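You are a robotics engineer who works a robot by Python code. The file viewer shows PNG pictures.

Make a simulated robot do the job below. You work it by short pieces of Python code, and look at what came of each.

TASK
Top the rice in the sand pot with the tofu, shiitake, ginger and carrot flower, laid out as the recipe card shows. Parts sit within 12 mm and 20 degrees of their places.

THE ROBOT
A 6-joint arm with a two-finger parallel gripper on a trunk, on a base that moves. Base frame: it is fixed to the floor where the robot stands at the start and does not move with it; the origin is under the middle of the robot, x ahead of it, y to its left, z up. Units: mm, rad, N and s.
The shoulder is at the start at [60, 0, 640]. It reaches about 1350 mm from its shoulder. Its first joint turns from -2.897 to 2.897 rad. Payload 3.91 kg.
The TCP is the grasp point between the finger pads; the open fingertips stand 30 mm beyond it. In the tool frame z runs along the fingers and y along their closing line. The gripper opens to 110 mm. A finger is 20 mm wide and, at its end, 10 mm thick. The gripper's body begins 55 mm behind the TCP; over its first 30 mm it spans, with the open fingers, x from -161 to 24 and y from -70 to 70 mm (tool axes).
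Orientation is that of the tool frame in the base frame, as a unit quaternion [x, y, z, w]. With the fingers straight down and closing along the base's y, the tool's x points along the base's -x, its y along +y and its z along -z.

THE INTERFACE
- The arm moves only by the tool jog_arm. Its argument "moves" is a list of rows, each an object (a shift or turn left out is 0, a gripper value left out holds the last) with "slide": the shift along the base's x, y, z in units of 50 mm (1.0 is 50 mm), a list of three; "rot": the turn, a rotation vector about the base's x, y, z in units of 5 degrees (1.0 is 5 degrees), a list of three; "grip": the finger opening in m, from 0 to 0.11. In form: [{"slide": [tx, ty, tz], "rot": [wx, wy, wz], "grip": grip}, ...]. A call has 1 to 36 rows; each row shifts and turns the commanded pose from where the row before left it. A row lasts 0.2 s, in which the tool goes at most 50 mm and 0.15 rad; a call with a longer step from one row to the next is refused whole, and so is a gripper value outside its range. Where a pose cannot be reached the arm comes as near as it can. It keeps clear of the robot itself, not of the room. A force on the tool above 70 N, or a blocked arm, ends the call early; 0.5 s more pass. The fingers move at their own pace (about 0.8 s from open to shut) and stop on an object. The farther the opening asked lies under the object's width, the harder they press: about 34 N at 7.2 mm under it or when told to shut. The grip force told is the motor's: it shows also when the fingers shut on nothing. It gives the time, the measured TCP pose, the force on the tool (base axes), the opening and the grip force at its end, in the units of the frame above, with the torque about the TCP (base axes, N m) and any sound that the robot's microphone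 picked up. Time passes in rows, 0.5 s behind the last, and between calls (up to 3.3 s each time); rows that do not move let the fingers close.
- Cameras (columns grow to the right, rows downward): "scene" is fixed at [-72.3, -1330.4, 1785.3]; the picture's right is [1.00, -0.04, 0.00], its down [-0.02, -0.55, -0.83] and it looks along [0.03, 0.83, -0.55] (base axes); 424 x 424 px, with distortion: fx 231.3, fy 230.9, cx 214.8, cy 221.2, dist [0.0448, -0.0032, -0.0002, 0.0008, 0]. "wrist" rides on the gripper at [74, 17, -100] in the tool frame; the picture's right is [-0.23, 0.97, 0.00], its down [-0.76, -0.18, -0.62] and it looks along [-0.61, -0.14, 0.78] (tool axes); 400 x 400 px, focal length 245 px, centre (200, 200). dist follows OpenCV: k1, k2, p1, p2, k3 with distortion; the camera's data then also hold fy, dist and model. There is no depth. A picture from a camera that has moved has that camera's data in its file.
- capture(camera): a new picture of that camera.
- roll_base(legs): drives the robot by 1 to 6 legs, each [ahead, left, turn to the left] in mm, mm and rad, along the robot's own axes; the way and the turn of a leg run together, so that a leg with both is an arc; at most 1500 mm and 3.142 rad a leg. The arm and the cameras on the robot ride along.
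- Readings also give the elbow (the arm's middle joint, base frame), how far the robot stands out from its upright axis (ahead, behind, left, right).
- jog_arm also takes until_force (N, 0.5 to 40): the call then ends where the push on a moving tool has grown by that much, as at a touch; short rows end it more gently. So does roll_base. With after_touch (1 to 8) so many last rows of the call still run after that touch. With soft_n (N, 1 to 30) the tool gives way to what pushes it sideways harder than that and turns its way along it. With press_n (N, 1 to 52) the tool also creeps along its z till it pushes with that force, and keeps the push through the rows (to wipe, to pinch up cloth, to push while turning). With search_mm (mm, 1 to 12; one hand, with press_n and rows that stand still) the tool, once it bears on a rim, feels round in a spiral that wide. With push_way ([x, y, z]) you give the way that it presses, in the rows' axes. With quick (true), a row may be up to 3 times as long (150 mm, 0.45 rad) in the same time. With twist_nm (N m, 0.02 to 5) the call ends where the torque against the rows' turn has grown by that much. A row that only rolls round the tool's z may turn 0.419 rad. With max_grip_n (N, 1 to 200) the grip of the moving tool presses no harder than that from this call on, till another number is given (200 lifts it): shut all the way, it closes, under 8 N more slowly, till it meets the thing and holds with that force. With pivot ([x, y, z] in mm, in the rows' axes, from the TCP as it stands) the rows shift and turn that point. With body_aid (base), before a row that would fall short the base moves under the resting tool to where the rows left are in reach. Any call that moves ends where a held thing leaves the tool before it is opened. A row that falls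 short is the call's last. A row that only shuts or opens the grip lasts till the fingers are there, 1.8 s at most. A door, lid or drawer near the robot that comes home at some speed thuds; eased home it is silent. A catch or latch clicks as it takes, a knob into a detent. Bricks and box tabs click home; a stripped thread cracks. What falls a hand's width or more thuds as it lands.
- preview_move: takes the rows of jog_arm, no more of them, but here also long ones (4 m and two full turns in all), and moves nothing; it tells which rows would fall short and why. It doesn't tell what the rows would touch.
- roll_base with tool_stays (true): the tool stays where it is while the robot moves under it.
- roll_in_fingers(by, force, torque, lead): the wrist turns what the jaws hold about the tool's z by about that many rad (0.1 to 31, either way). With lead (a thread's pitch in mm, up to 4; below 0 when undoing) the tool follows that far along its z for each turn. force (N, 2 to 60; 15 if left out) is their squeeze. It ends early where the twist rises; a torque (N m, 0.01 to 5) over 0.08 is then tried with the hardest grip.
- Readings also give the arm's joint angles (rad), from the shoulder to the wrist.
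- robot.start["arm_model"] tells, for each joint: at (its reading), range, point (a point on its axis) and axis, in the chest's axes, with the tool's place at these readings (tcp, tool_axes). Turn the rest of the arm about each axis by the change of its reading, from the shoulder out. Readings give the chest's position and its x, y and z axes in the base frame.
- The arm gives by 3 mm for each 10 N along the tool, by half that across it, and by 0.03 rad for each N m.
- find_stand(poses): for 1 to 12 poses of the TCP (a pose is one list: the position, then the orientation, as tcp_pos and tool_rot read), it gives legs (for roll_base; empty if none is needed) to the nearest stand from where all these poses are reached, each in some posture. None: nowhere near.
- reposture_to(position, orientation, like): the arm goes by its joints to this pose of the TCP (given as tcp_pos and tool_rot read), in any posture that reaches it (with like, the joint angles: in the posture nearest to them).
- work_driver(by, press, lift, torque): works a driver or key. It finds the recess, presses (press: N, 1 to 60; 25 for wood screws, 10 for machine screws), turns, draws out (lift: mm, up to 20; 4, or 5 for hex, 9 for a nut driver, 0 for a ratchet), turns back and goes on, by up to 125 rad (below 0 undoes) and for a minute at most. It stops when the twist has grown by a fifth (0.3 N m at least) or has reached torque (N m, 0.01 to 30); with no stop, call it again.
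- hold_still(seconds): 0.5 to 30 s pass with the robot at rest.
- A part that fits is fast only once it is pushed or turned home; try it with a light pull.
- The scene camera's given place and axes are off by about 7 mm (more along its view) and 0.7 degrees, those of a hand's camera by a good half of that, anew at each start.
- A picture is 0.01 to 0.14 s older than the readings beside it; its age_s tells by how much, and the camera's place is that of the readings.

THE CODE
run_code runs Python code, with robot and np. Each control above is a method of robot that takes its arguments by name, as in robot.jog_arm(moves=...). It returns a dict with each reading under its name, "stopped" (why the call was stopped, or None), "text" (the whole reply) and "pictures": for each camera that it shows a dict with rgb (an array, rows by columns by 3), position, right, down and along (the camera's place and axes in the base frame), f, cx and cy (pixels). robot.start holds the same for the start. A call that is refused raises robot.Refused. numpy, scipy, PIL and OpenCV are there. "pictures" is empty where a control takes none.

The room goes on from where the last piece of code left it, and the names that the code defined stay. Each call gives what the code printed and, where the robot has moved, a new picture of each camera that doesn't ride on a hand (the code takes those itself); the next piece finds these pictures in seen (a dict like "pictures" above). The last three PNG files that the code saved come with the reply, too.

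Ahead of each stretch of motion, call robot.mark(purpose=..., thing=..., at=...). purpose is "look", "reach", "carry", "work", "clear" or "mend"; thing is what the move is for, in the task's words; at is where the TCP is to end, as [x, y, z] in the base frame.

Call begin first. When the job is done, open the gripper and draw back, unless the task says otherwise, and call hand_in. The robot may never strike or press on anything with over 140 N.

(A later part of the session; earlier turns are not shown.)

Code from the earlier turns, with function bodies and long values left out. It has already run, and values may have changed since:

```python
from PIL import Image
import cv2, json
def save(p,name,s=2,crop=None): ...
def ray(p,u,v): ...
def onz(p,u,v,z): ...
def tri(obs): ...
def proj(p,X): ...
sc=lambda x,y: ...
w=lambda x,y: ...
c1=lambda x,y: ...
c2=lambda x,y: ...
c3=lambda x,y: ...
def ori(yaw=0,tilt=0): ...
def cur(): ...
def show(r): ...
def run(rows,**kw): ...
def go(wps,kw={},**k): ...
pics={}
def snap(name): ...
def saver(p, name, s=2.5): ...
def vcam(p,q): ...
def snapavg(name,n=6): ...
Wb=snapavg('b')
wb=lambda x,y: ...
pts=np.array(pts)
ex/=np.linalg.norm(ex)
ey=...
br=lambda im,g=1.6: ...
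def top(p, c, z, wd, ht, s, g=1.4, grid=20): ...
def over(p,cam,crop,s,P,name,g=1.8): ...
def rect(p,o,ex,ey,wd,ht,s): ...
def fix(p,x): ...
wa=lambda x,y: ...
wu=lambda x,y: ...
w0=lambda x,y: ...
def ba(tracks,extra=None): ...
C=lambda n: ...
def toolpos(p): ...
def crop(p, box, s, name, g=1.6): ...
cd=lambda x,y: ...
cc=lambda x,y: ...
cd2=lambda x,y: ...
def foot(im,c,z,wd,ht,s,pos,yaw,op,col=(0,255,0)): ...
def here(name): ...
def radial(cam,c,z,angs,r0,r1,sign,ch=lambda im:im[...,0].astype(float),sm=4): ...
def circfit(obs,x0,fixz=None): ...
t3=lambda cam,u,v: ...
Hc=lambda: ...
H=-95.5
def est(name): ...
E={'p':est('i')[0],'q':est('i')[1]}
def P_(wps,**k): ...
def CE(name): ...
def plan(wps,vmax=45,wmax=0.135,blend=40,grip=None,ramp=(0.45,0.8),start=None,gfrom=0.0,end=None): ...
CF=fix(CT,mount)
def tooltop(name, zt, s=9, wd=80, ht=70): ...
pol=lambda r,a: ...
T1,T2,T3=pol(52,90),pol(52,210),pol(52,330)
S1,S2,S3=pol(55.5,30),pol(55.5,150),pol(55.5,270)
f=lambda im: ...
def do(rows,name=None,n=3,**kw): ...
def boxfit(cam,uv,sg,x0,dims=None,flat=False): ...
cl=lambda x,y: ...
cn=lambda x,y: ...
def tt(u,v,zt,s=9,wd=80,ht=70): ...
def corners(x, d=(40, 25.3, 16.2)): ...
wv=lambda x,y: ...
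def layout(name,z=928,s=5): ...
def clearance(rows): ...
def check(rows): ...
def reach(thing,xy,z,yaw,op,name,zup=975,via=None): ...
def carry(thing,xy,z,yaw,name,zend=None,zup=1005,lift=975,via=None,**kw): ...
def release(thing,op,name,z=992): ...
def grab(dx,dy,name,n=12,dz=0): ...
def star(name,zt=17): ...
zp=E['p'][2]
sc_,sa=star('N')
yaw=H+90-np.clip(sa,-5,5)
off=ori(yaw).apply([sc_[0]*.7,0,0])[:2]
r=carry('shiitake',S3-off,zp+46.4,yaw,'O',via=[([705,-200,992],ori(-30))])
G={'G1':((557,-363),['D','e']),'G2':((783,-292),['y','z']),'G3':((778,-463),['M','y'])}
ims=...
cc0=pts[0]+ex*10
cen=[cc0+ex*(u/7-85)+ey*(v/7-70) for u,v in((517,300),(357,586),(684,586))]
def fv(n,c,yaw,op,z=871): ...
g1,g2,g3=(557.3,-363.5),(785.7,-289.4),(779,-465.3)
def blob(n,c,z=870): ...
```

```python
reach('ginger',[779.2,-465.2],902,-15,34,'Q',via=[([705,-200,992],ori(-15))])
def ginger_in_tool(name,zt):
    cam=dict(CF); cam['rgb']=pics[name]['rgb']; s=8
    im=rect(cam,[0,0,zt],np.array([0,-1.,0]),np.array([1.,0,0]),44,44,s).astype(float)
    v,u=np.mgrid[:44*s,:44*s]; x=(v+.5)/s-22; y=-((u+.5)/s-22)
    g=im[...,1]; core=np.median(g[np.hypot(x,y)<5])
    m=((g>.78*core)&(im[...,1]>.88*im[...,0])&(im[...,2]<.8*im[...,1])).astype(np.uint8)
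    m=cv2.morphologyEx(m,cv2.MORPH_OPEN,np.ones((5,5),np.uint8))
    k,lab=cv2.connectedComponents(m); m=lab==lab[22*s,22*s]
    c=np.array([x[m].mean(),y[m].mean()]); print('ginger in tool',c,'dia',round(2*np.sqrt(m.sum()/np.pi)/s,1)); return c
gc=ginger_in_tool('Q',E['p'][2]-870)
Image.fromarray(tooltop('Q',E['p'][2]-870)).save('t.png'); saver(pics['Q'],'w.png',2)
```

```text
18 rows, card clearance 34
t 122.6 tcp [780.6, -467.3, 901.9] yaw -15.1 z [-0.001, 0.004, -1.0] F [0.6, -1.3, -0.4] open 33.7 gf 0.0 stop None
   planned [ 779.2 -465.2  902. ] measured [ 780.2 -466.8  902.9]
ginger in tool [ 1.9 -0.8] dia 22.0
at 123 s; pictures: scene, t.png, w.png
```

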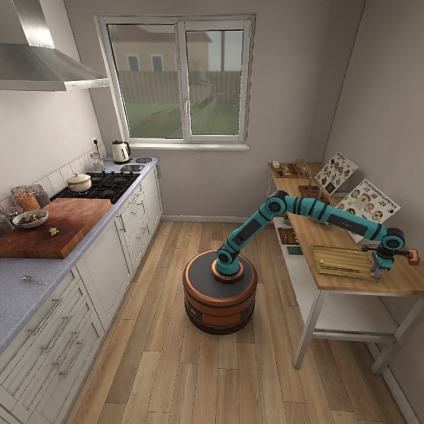

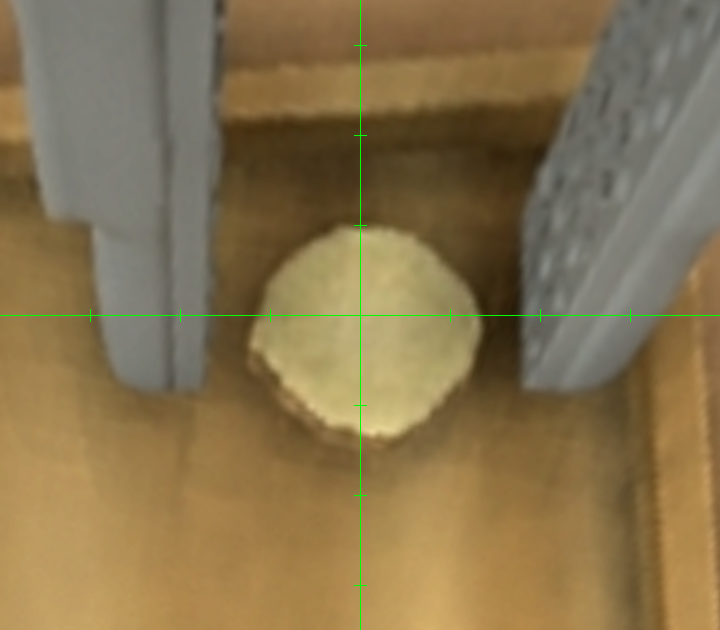

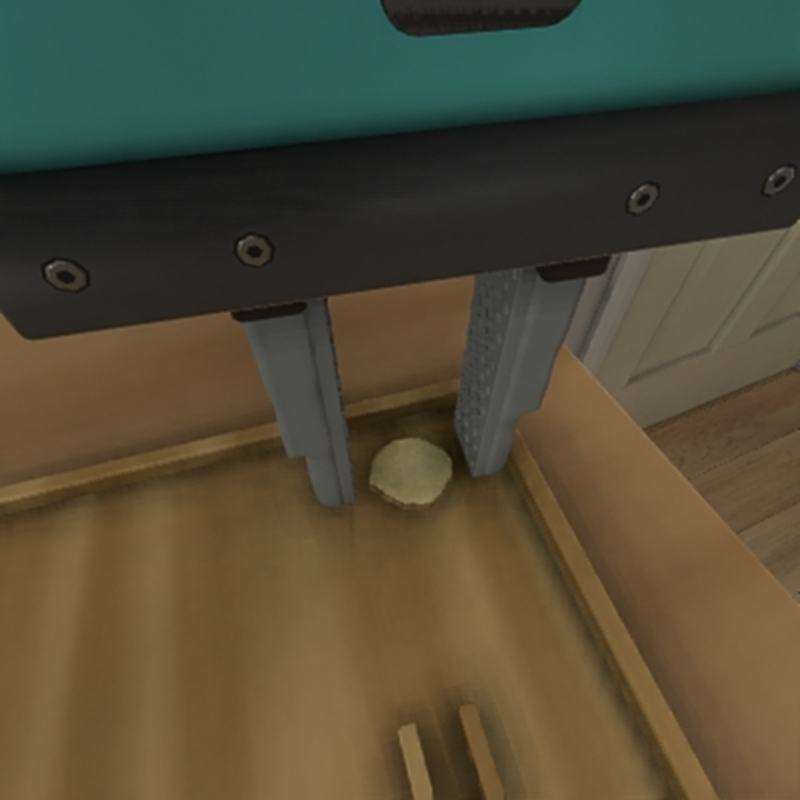

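```python
def touch_grab(gc,name):
    d=E['q'].apply([gc[0],gc[1]*.5,0]); d[2]=0
    rows=[{'slide':((d/2+[0,0,-1.8])/50).tolist()}]*2+[{'slide':[0,0,-1.1/50]}]*6
    robot.mark(purpose='reach',thing='ginger',at=[float(E['p'][0]+d[0]),float(E['p'][1]+d[1]),896.])
    r=do(rows+[{'slide':[0,0,.3/50]},{'grip':0.0}],name,until_force=2.5,after_touch=2,max_grip_n=9)
    return r
r=touch_grab(gc,'R'); print(r['text']); zp=E['p'][2]
gc=ginger_in_tool('R',26.5)
Image.fromarray(tooltop('R',26.5)).save('t.png')
```

```text
t 125.6 tcp [779.2, -464.8, 895.6] yaw -15.2 z [0.0, 0.002, -1.0] F [0.2, -0.1, 0.4] open 25.9 gf 8.4 stop None
   planned [ 777.8 -465.9  892.5] measured [ 779.1 -465.2  896.9]
time: 125.6
tcp_pos: [779.2, -464.8, 895.6]
tool_rot: [0.132, 0.991, 0.001, 0.0]
ft_force: [0.2, -0.1, 0.4]
torque: [0.01, -0.02, -0.02]
opening: 25.9
gripper_force: 8.4
joint angles: [0.576, 0.459, 0.0, 1.278, 0.003, 1.4, -0.312]
elbow: [317.4, -165.0, 1153.4]
joints allow a turn about the tool's z of: [3.316, -2.618]
a touch in row 7; it went on from row 9
robot x, y, heading: [3.6, 2.3, -0.002]
stands out: [952.0, 305.0, 305.0, 529.0]
chest position: [62.9, -1.6, 637.9]
chest axes: [[1.0, 0.0, -0.0046], [0.0, 1.0, 0.0024], [0.0046, -0.0024, 1.0]]
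ginger in tool [ 0.3 -1.2] dia 20.9
at 126 s; pictures: scene, t.png
```

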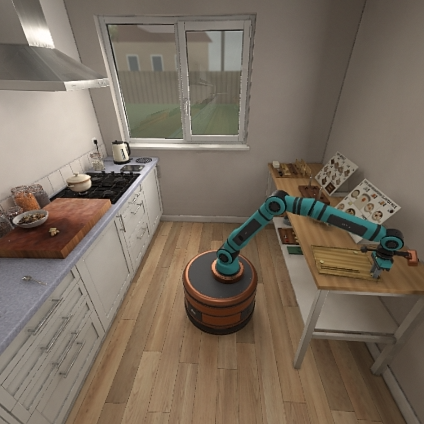

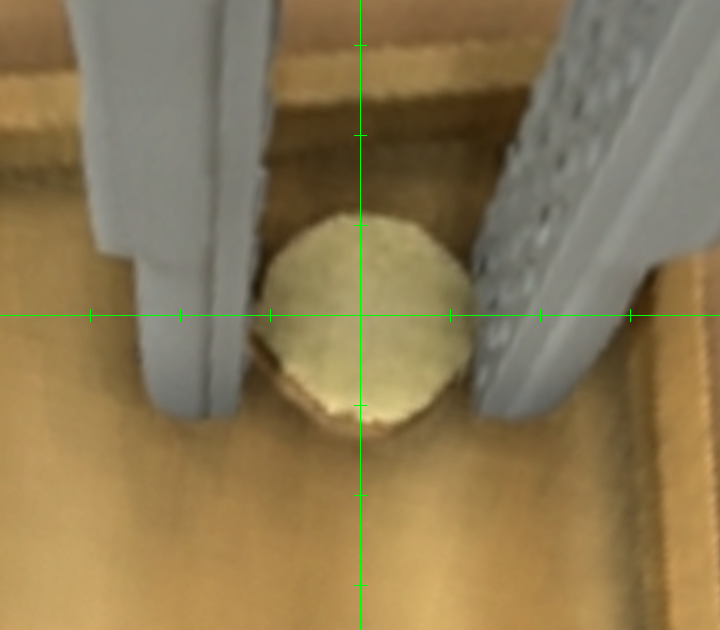

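```python
def set_ginger(T,yaw,gc,n1,n2,via=None):
    off=ori(yaw).apply([gc[0],0,0])[:2]
    r=carry('ginger',T-off,965,yaw,n1,zend=959.5,via=via,zup=1008)
    if r['stopped'] or r['opening']<19: print('LOST'); return
    d=np.r_[T-off-E['p'][:2],0]
    rows=[{'slide':((d/2+[0,0,-1.5])/50).tolist()}]*2+[{'slide':[0,0,-1.0/50]}]*6
    return do(rows,n2,until_force=2)
r=set_ginger(T3,-43,gc,'S','U',via=[([720,-200,995],ori(-35))])
Image.fromarray(np.hstack([tooltop('S',26.5),tooltop('U',26.5)])).save('t.png'); Image.fromarray(layout('U',930)).save('t3.png')
```

```text
21 rows, card clearance 38
t 130.7 tcp [714.2, 52.3, 966.2] yaw -42.7 z [-0.001, -0.004, -1.0] F [-0.3, -0.5, 0.7] open 25.9 gf 9.2 stop None
   planned [713.2  52.7 965. ] measured [713.5  52.  966.7]
t 132.4 tcp [714.0, 51.5, 963.4] yaw -42.7 z [-0.001, -0.004, -1.0] F [0.1, -1.1, 0.9] open 25.9 gf 8.8 stop stopped in row 6: the force on the tool changed by as much as was asked; the commanded pose now lies on the row's line, as far along as the tool got
   planned [713.2  52.7 956.8] measured [713.9  52.  963.2]
at 132 s; pictures: scene, t.png, t3.png
```

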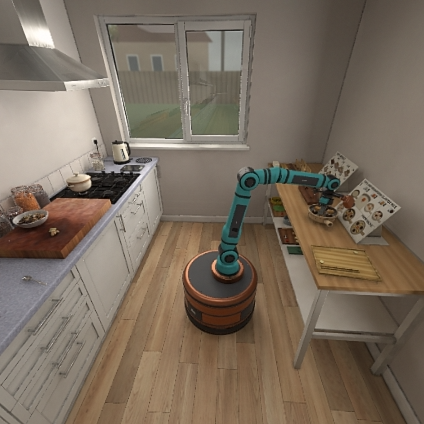

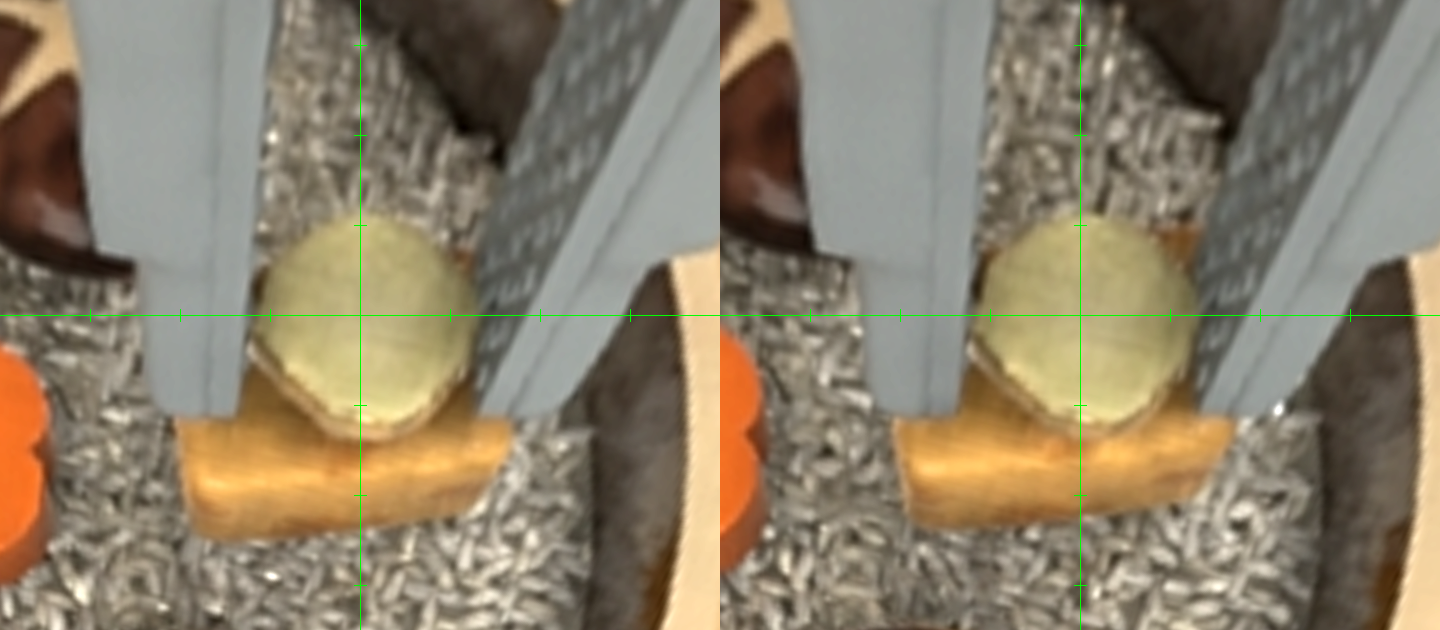

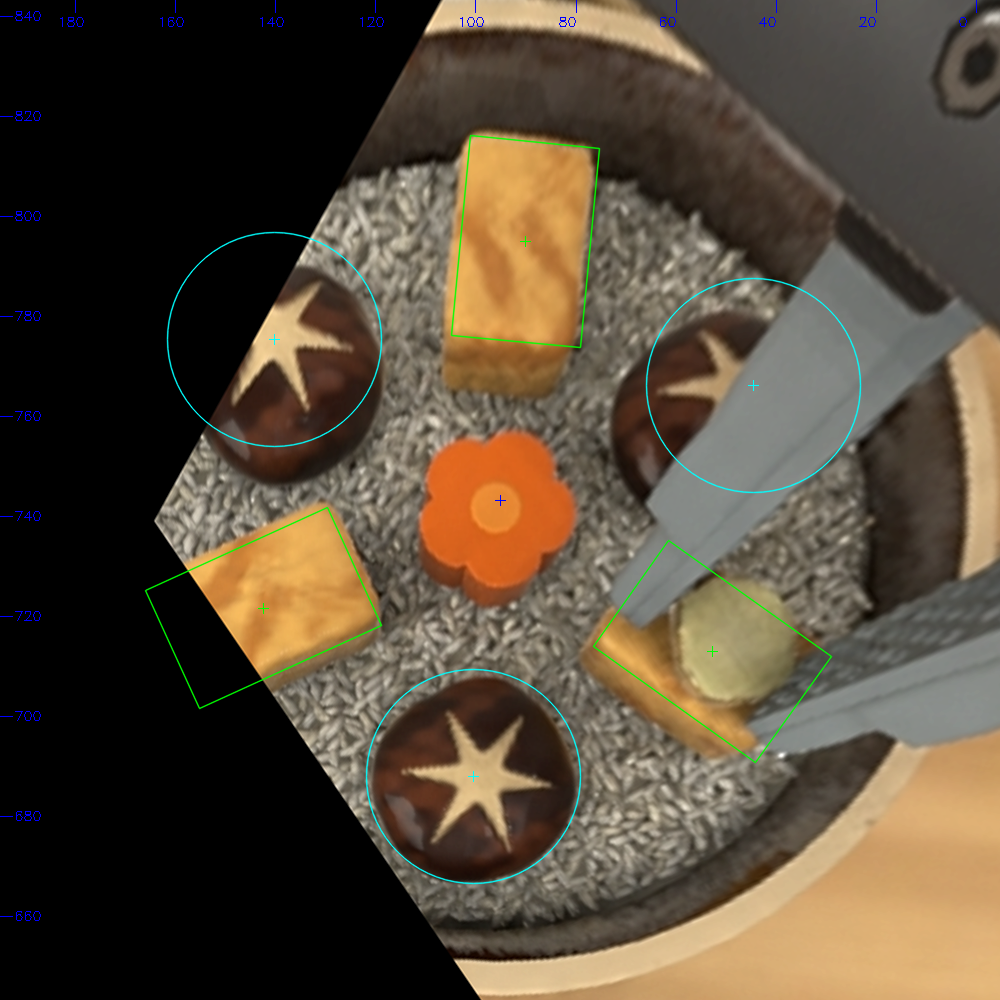

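```python
release('ginger',33,'V',z=998)
Image.fromarray(layout('V',934)).save('t3.png')
reach('ginger',[557.2,-363.4],901.5,-101,32,'W')
gc=ginger_in_tool('W',E['p'][2]-870)
Image.fromarray(tooltop('W',E['p'][2]-870)).save('t.png')
```

```text
t 134.0 tcp [712.7, 51.8, 996.7] yaw -42.7 z [-0.003, -0.003, -1.0] F [-0.1, -0.3, 0.2] open 32.9 gf 0.0 stop None
   planned [713.9  52.  998. ] measured [713.3  51.7 997.4]
15 rows, card clearance 75
t 138.4 tcp [557.4, -362.5, 901.2] yaw -101.1 z [-0.003, -0.003, -1.0] F [-0.2, -0.1, 0.4] open 32.6 gf 0.1 stop None
   planned [ 557.2 -363.4  901.5] measured [ 557.2 -362.3  901.7]
ginger in tool [-0.9 -0.4] dia 21.4
at 138 s; pictures: scene, t3.png, t.png
```

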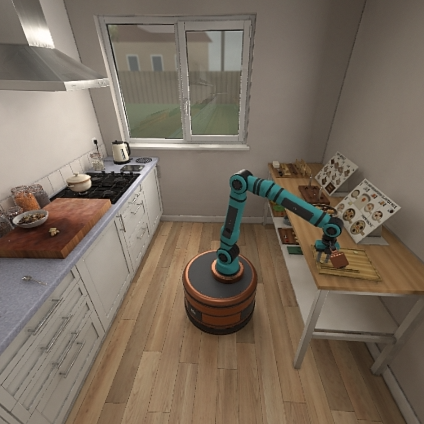

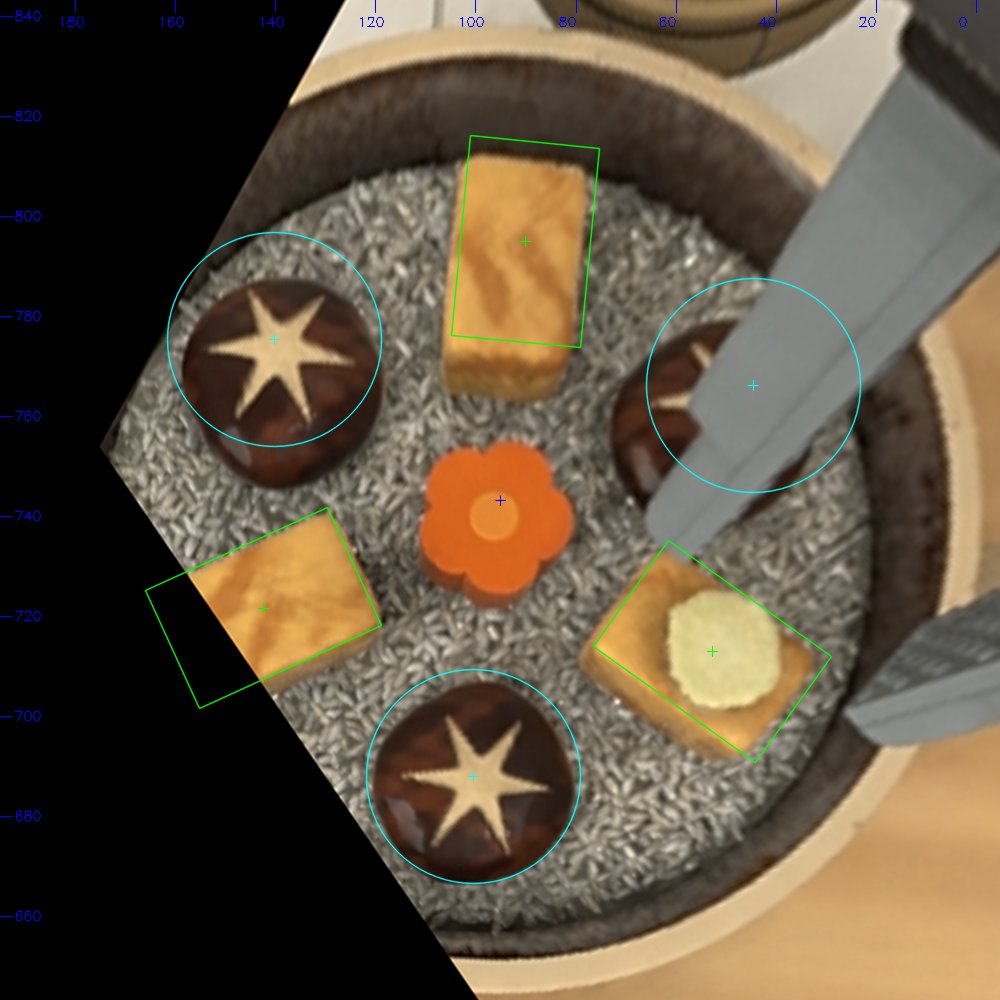

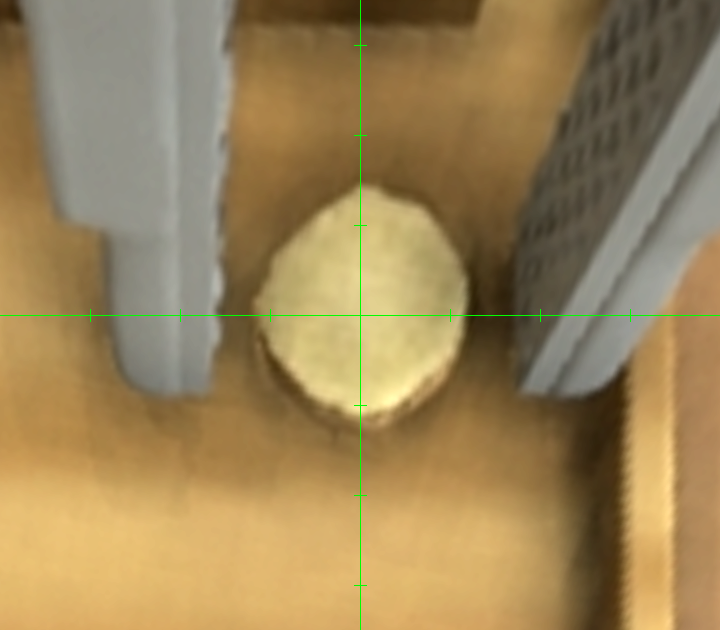

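```python
r=touch_grab(gc,'X'); print([l for l in r['text'].split('\n') if 'touch' in l])
assert 20<r['opening']<27.5
gc=ginger_in_tool('X',26.5)
def set_ginger(T,yaw,gc,n1,n2,via=None):
    off=ori(yaw).apply([gc[0],0,0])[:2]
    r=carry('ginger',T-off,966,yaw,n1,zend=962,via=via,zup=1008)
    if r['stopped'] or r['opening']<19: print('LOST'); return
    d=np.r_[T-off-E['p'][:2],0]
    rows=[{'slide':((d/2+[0,0,-1.2])/50).tolist()}]*2+[{'slide':[0,0,-1.0/50]}]*6
    return do(rows,n2,until_force=2)
r=set_ginger(T2+[.3,-.3],-65,gc,'Y','Z')
Image.fromarray(np.hstack([tooltop('X',26.5),tooltop('Z',26.5)])).save('t.png'); Image.fromarray(layout('Z',933)).save('t3.png')
```

```text
t 141.5 tcp [555.3, -364.0, 895.5] yaw -101.0 z [-0.001, 0.002, -1.0] F [1.4, -1.3, 1.5] open 23.3 gf 7.4 stop None
   planned [ 556.8 -363.8  891.7] measured [ 555.8 -364.7  896.3]
['a touch in row 6; it went on from row 9']
ginger in tool [ 0.8 -0.1] dia 20.7
22 rows, card clearance 82
t 147.1 tcp [722.2, 142.9, 965.5] yaw -64.8 z [0.006, -0.006, -1.0] F [0.0, -0.1, -0.3] open 23.2 gf 7.7 stop None
   planned [722.3 141.5 966. ] measured [722.1 143.  965.2]
t 148.8 tcp [722.3, 141.1, 962.9] yaw -64.8 z [0.005, -0.003, -1.0] F [-0.1, 0.4, 1.4] open 23.2 gf 8.3 stop stopped in row 6: the force on the tool changed by as much as was asked; the commanded pose now lies on the row's line, as far along as the tool got
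   planned [722.3 141.5 957.2] measured [722.6 141.1 963.1]
at 149 s; pictures: scene, t.png, t3.png
```

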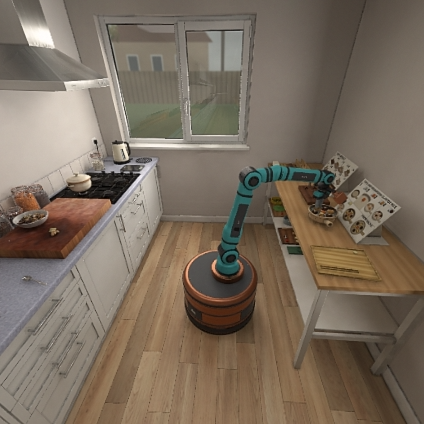

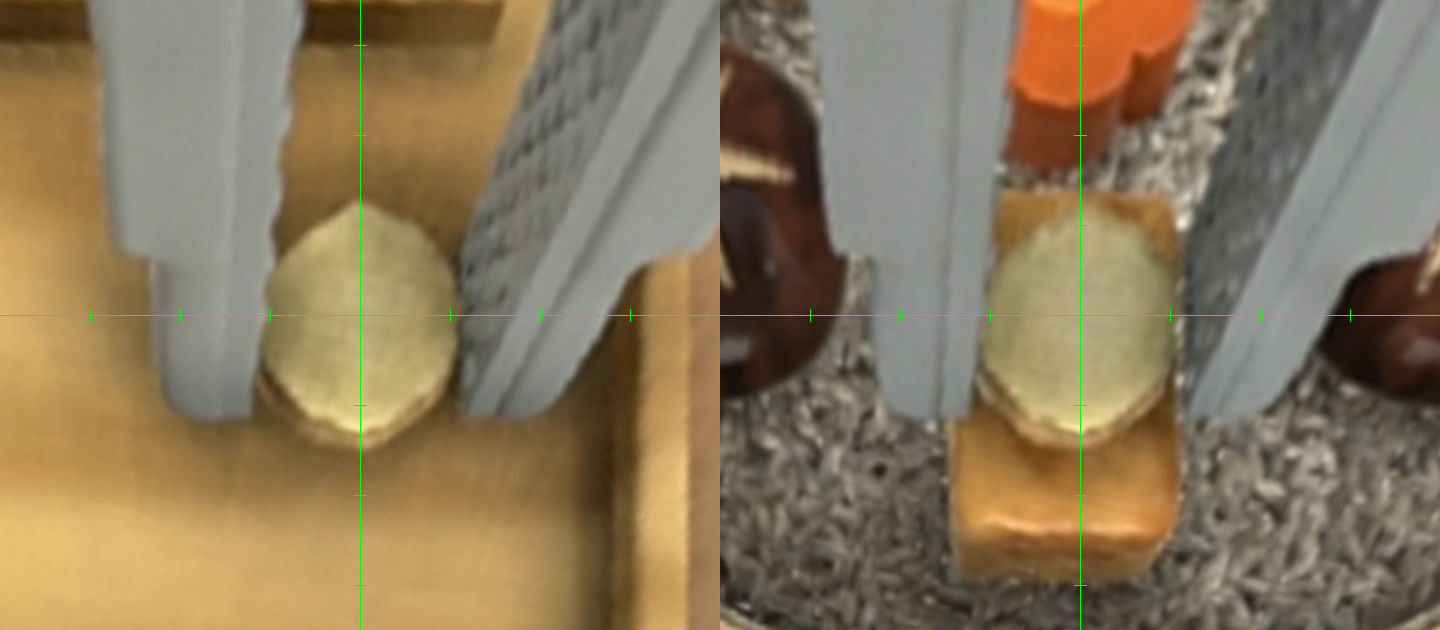

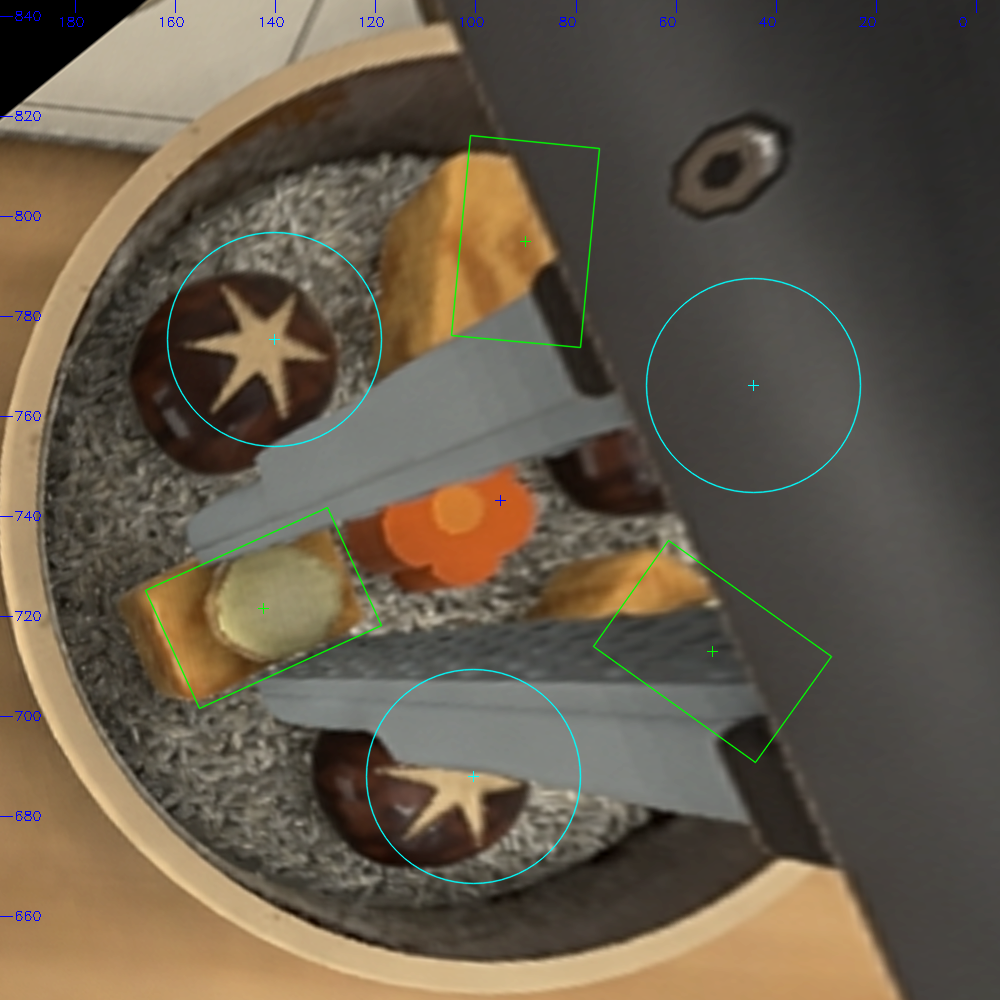

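```python
release('ginger',31,'aa',z=998)
Image.fromarray(layout('aa',934)).save('t3.png')
reach('ginger',[785.8,-289.3],901.5,-101,34,'ab')
gc=ginger_in_tool('ab',E['p'][2]-870)
Image.fromarray(tooltop('ab',E['p'][2]-870)).save('t.png')
```

```text
t 150.4 tcp [723.8, 142.4, 996.0] yaw -64.8 z [0.005, -0.003, -1.0] F [-0.1, -0.5, 0.4] open 31.2 gf 0.0 stop None
   planned [722.6 141.1 998. ] measured [723.7 142.2 997.7]
15 rows, card clearance 45
t 154.3 tcp [785.6, -291.3, 901.4] yaw -101.3 z [0.0, 0.0, -1.0] F [0.5, 0.6, 0.0] open 34.1 gf 0.0 stop None
   planned [ 785.8 -289.3  901.5] measured [ 785.6 -290.7  901.9]
ginger in tool [ 0.6 -1.6] dia 20.5
at 154 s; pictures: scene, t3.png, t.png
```

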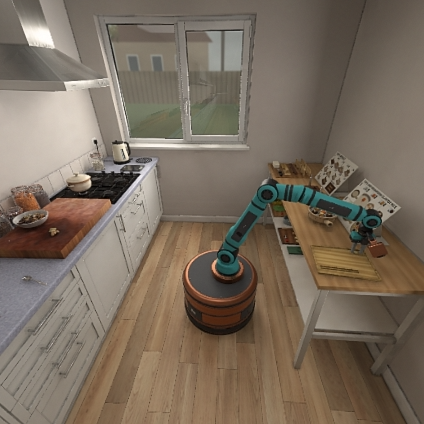

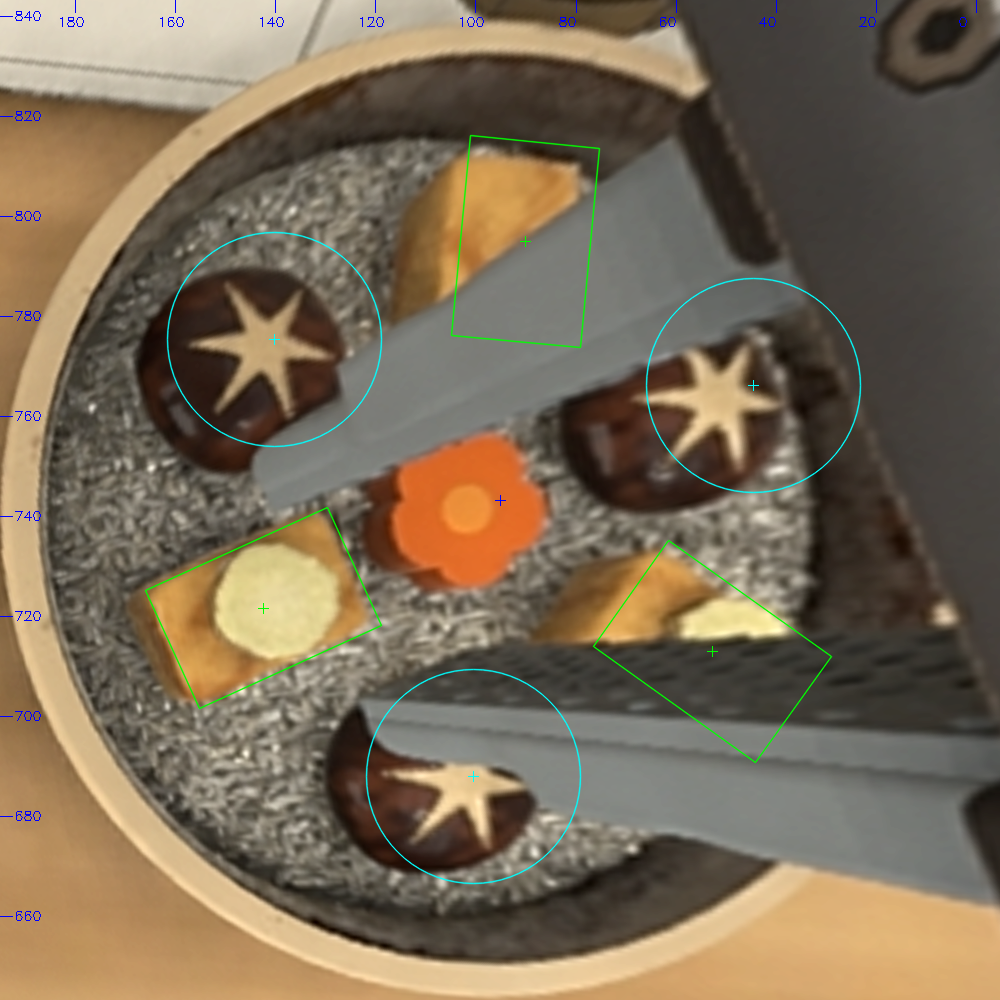

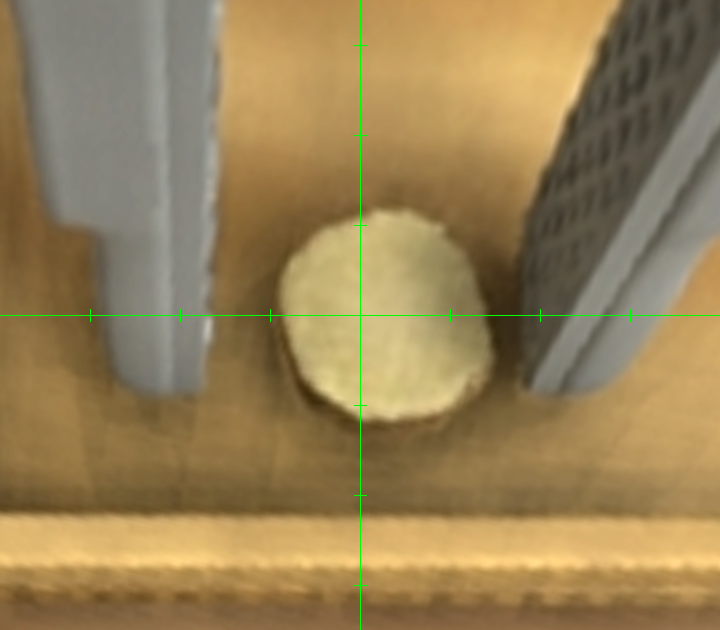

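```python
r=touch_grab(np.array([0.2,-5.0]),'ac'); print([l for l in r['text'].split('\n') if 'touch' in l])
gc=ginger_in_tool('ac',26.5)
Image.fromarray(tooltop('ac',26.5)).save('t.png')
```

```text
t 157.2 tcp [781.7, -288.5, 896.6] yaw -101.1 z [-0.005, 0.003, -1.0] F [-0.2, 0.0, 1.1] open 25.3 gf 8.2 stop None
   planned [ 783.3 -289.3  891.8] measured [ 782.2 -288.9  896.8]
['a touch in row 7; it went on from row 9']
ginger in tool [-1.7  1.1] dia 20.5
at 157 s; pictures: scene, t.png
```

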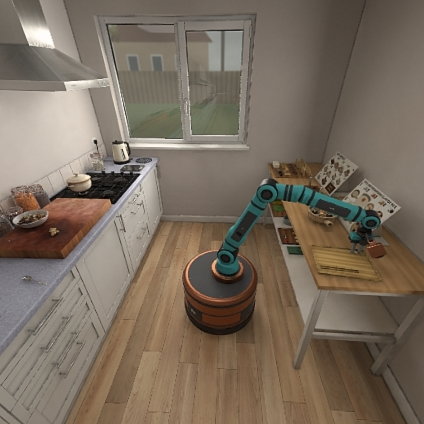

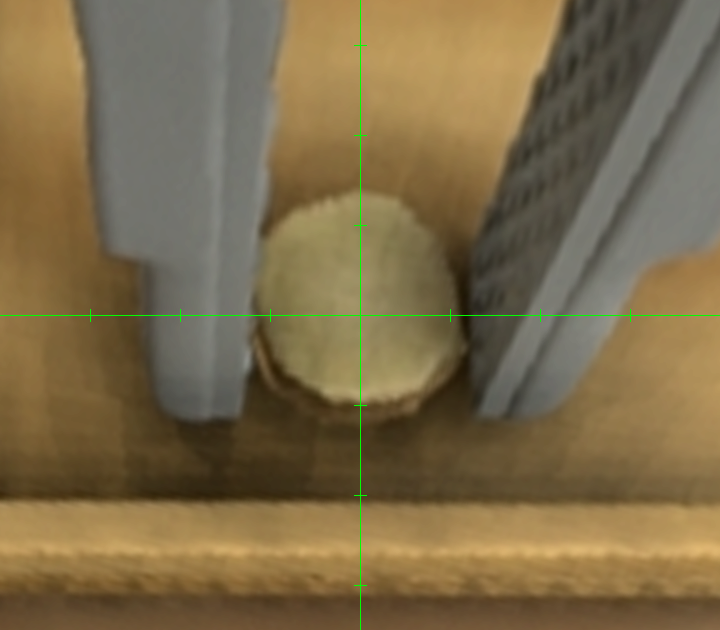

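```python
r=set_ginger(T1+[-.4,.2],-75,np.array([-1.5,0]),'ad','ae')
Image.fromarray(tooltop('ae',26.5)).save('t.png'); Image.fromarray(layout('ae',933)).save('t3.png')
```

```text
18 rows, card clearance 33
t 162.0 tcp [795.3, 94.1, 964.1] yaw -75.3 z [0.002, -0.001, -1.0] F [0.2, -0.3, 0.6] open 25.2 gf 7.8 stop None
   planned [794.2  91.9 966. ] measured [795.2  93.2 964.8]
t 163.5 tcp [794.8, 92.2, 962.2] yaw -75.3 z [0.002, -0.001, -1.0] F [1.2, -0.8, 1.8] open 25.2 gf 8.3 stop stopped in row 5: the force on the tool changed by as much as was asked; the commanded pose now lies on the row's line, as far along as the tool got
   planned [794.2  91.9 957. ] measured [794.8  91.8 962.8]
at 164 s; pictures: scene, t.png, t3.png
```

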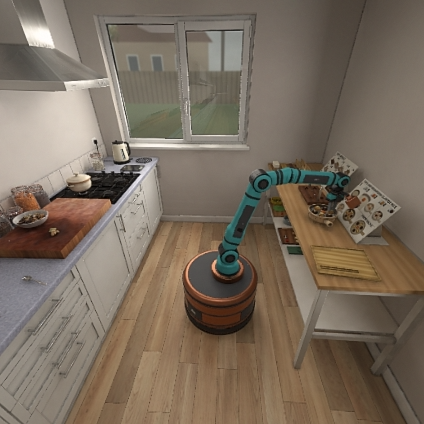

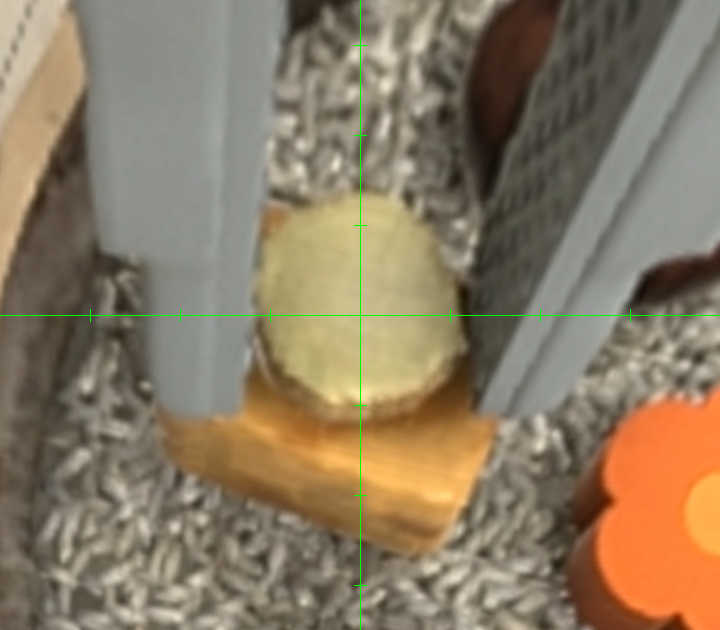

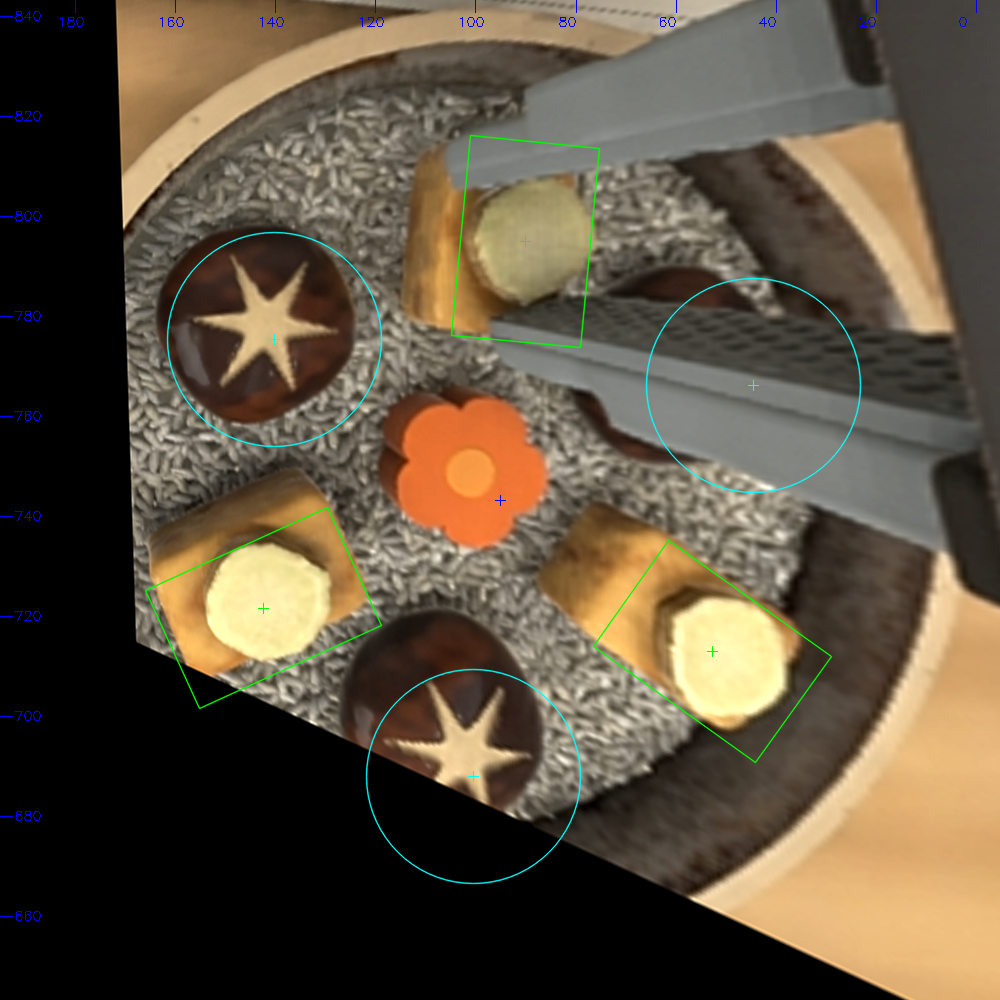

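```python
fin=[738,135,1085]
rows=P_([(E['p']+[0,0,45],E['q']),(fin,ori(-80))],vmax=35,blend=25,ramp=(.25,.55,.85),end=(.4,.75),grip=110,gfrom=.5); check(rows)
robot.mark(purpose='clear',thing='ginger',at=[float(v) for v in fin])
r=do([{'grip':.033}]+rows,'fin')
hp=pics['fin']['E']; 
for _ in range(8): robot.capture(camera='wrist')
snapavg('fin',6); pics['fin']['E']=hp
crop(pics['fin'],(70,170,330,400),4.5,'w.png',1.4); Image.fromarray(layout('fin',930)).save('t3.png')
```

```text
7 rows, card clearance 32
t 166.0 tcp [737.6, 138.0, 1084.8] yaw -80.0 z [0.003, 0.0, -1.0] F [0.4, -0.3, -0.3] open 109.9 gf 0.0 stop None
   planned [ 738.  135. 1085.] measured [ 737.3  137.6 1085.3]
at 166 s; pictures: scene, w.png, t3.png
```

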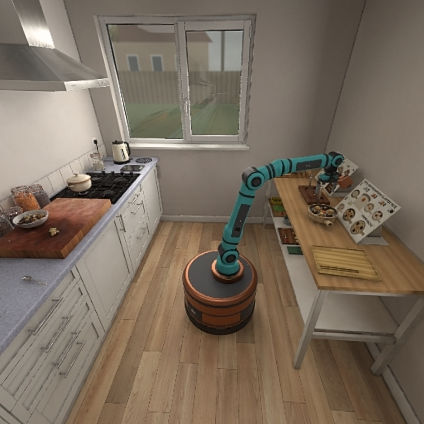

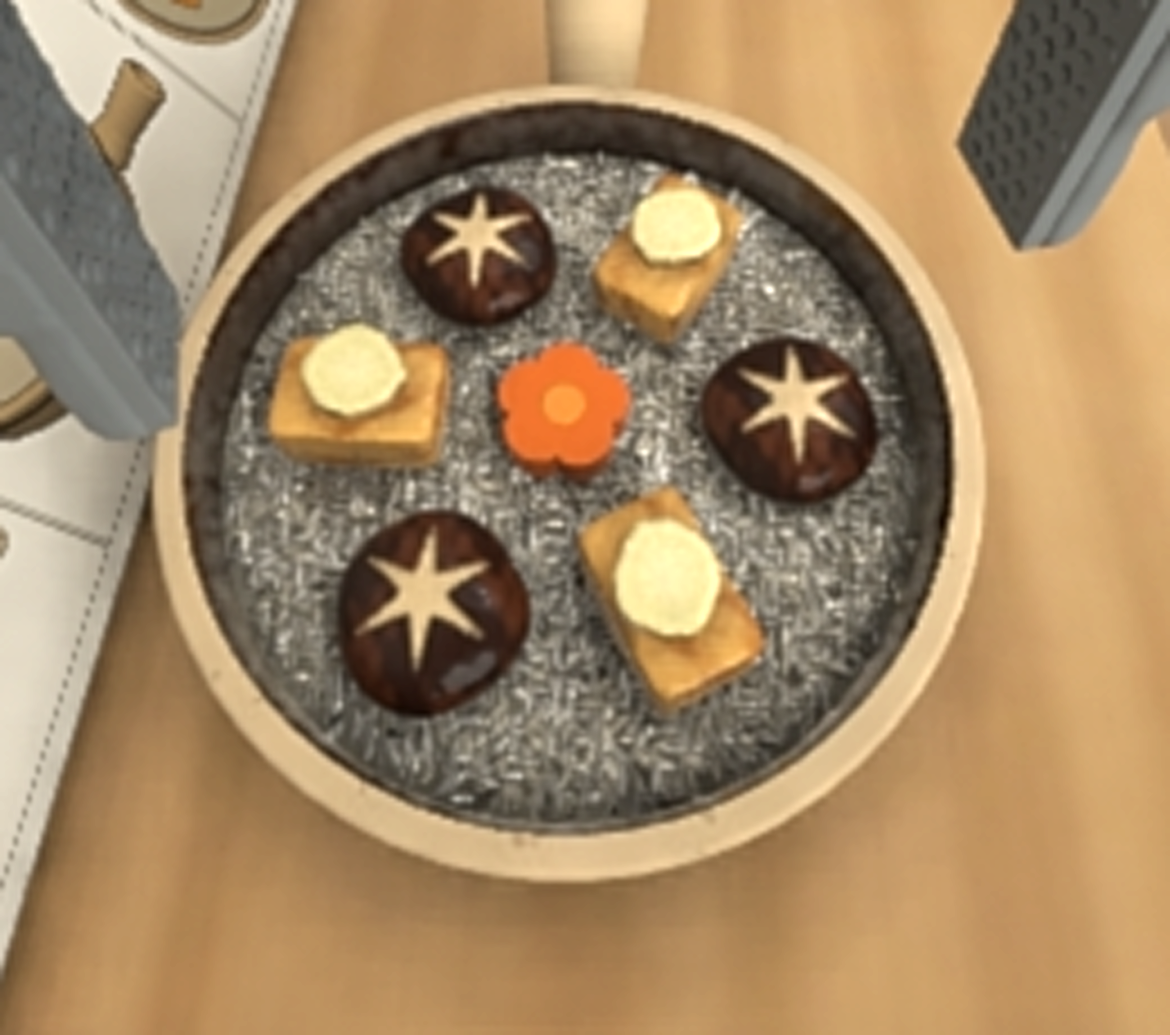

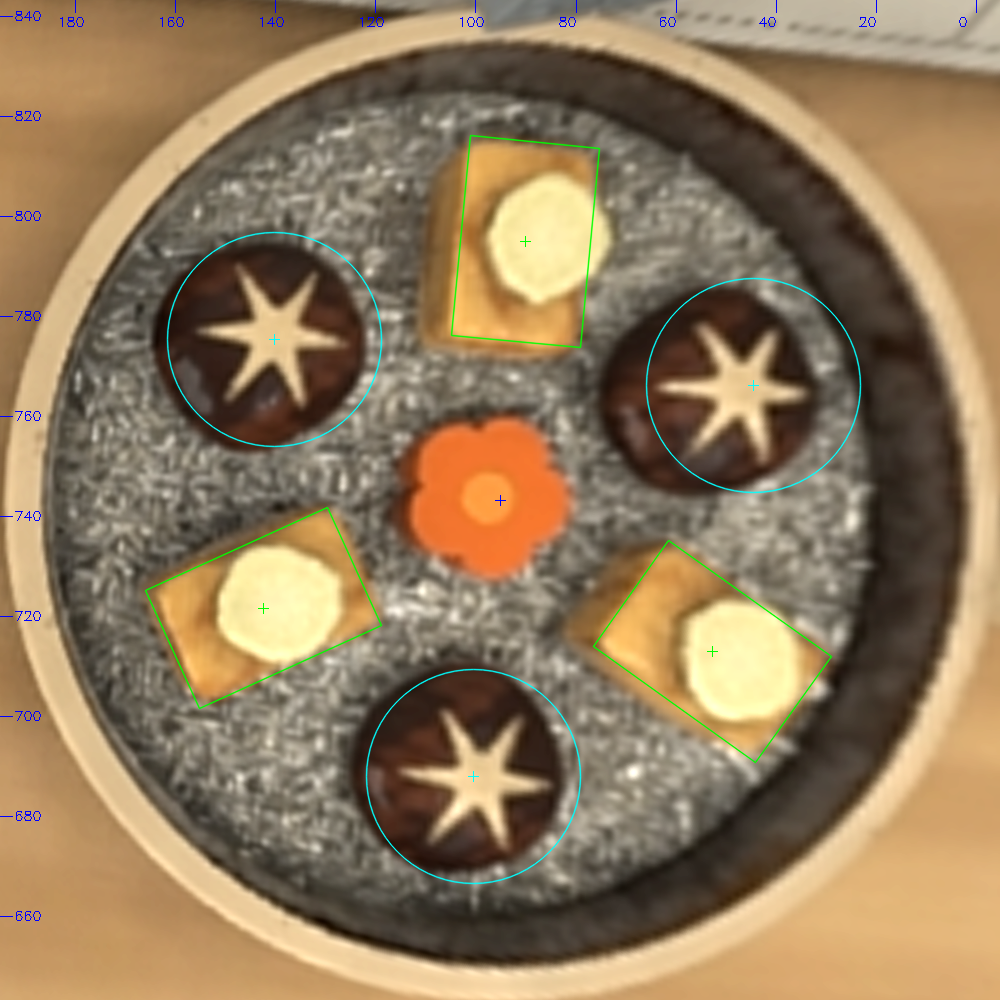

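Request:
hand_in()

```text
Handed in.
```

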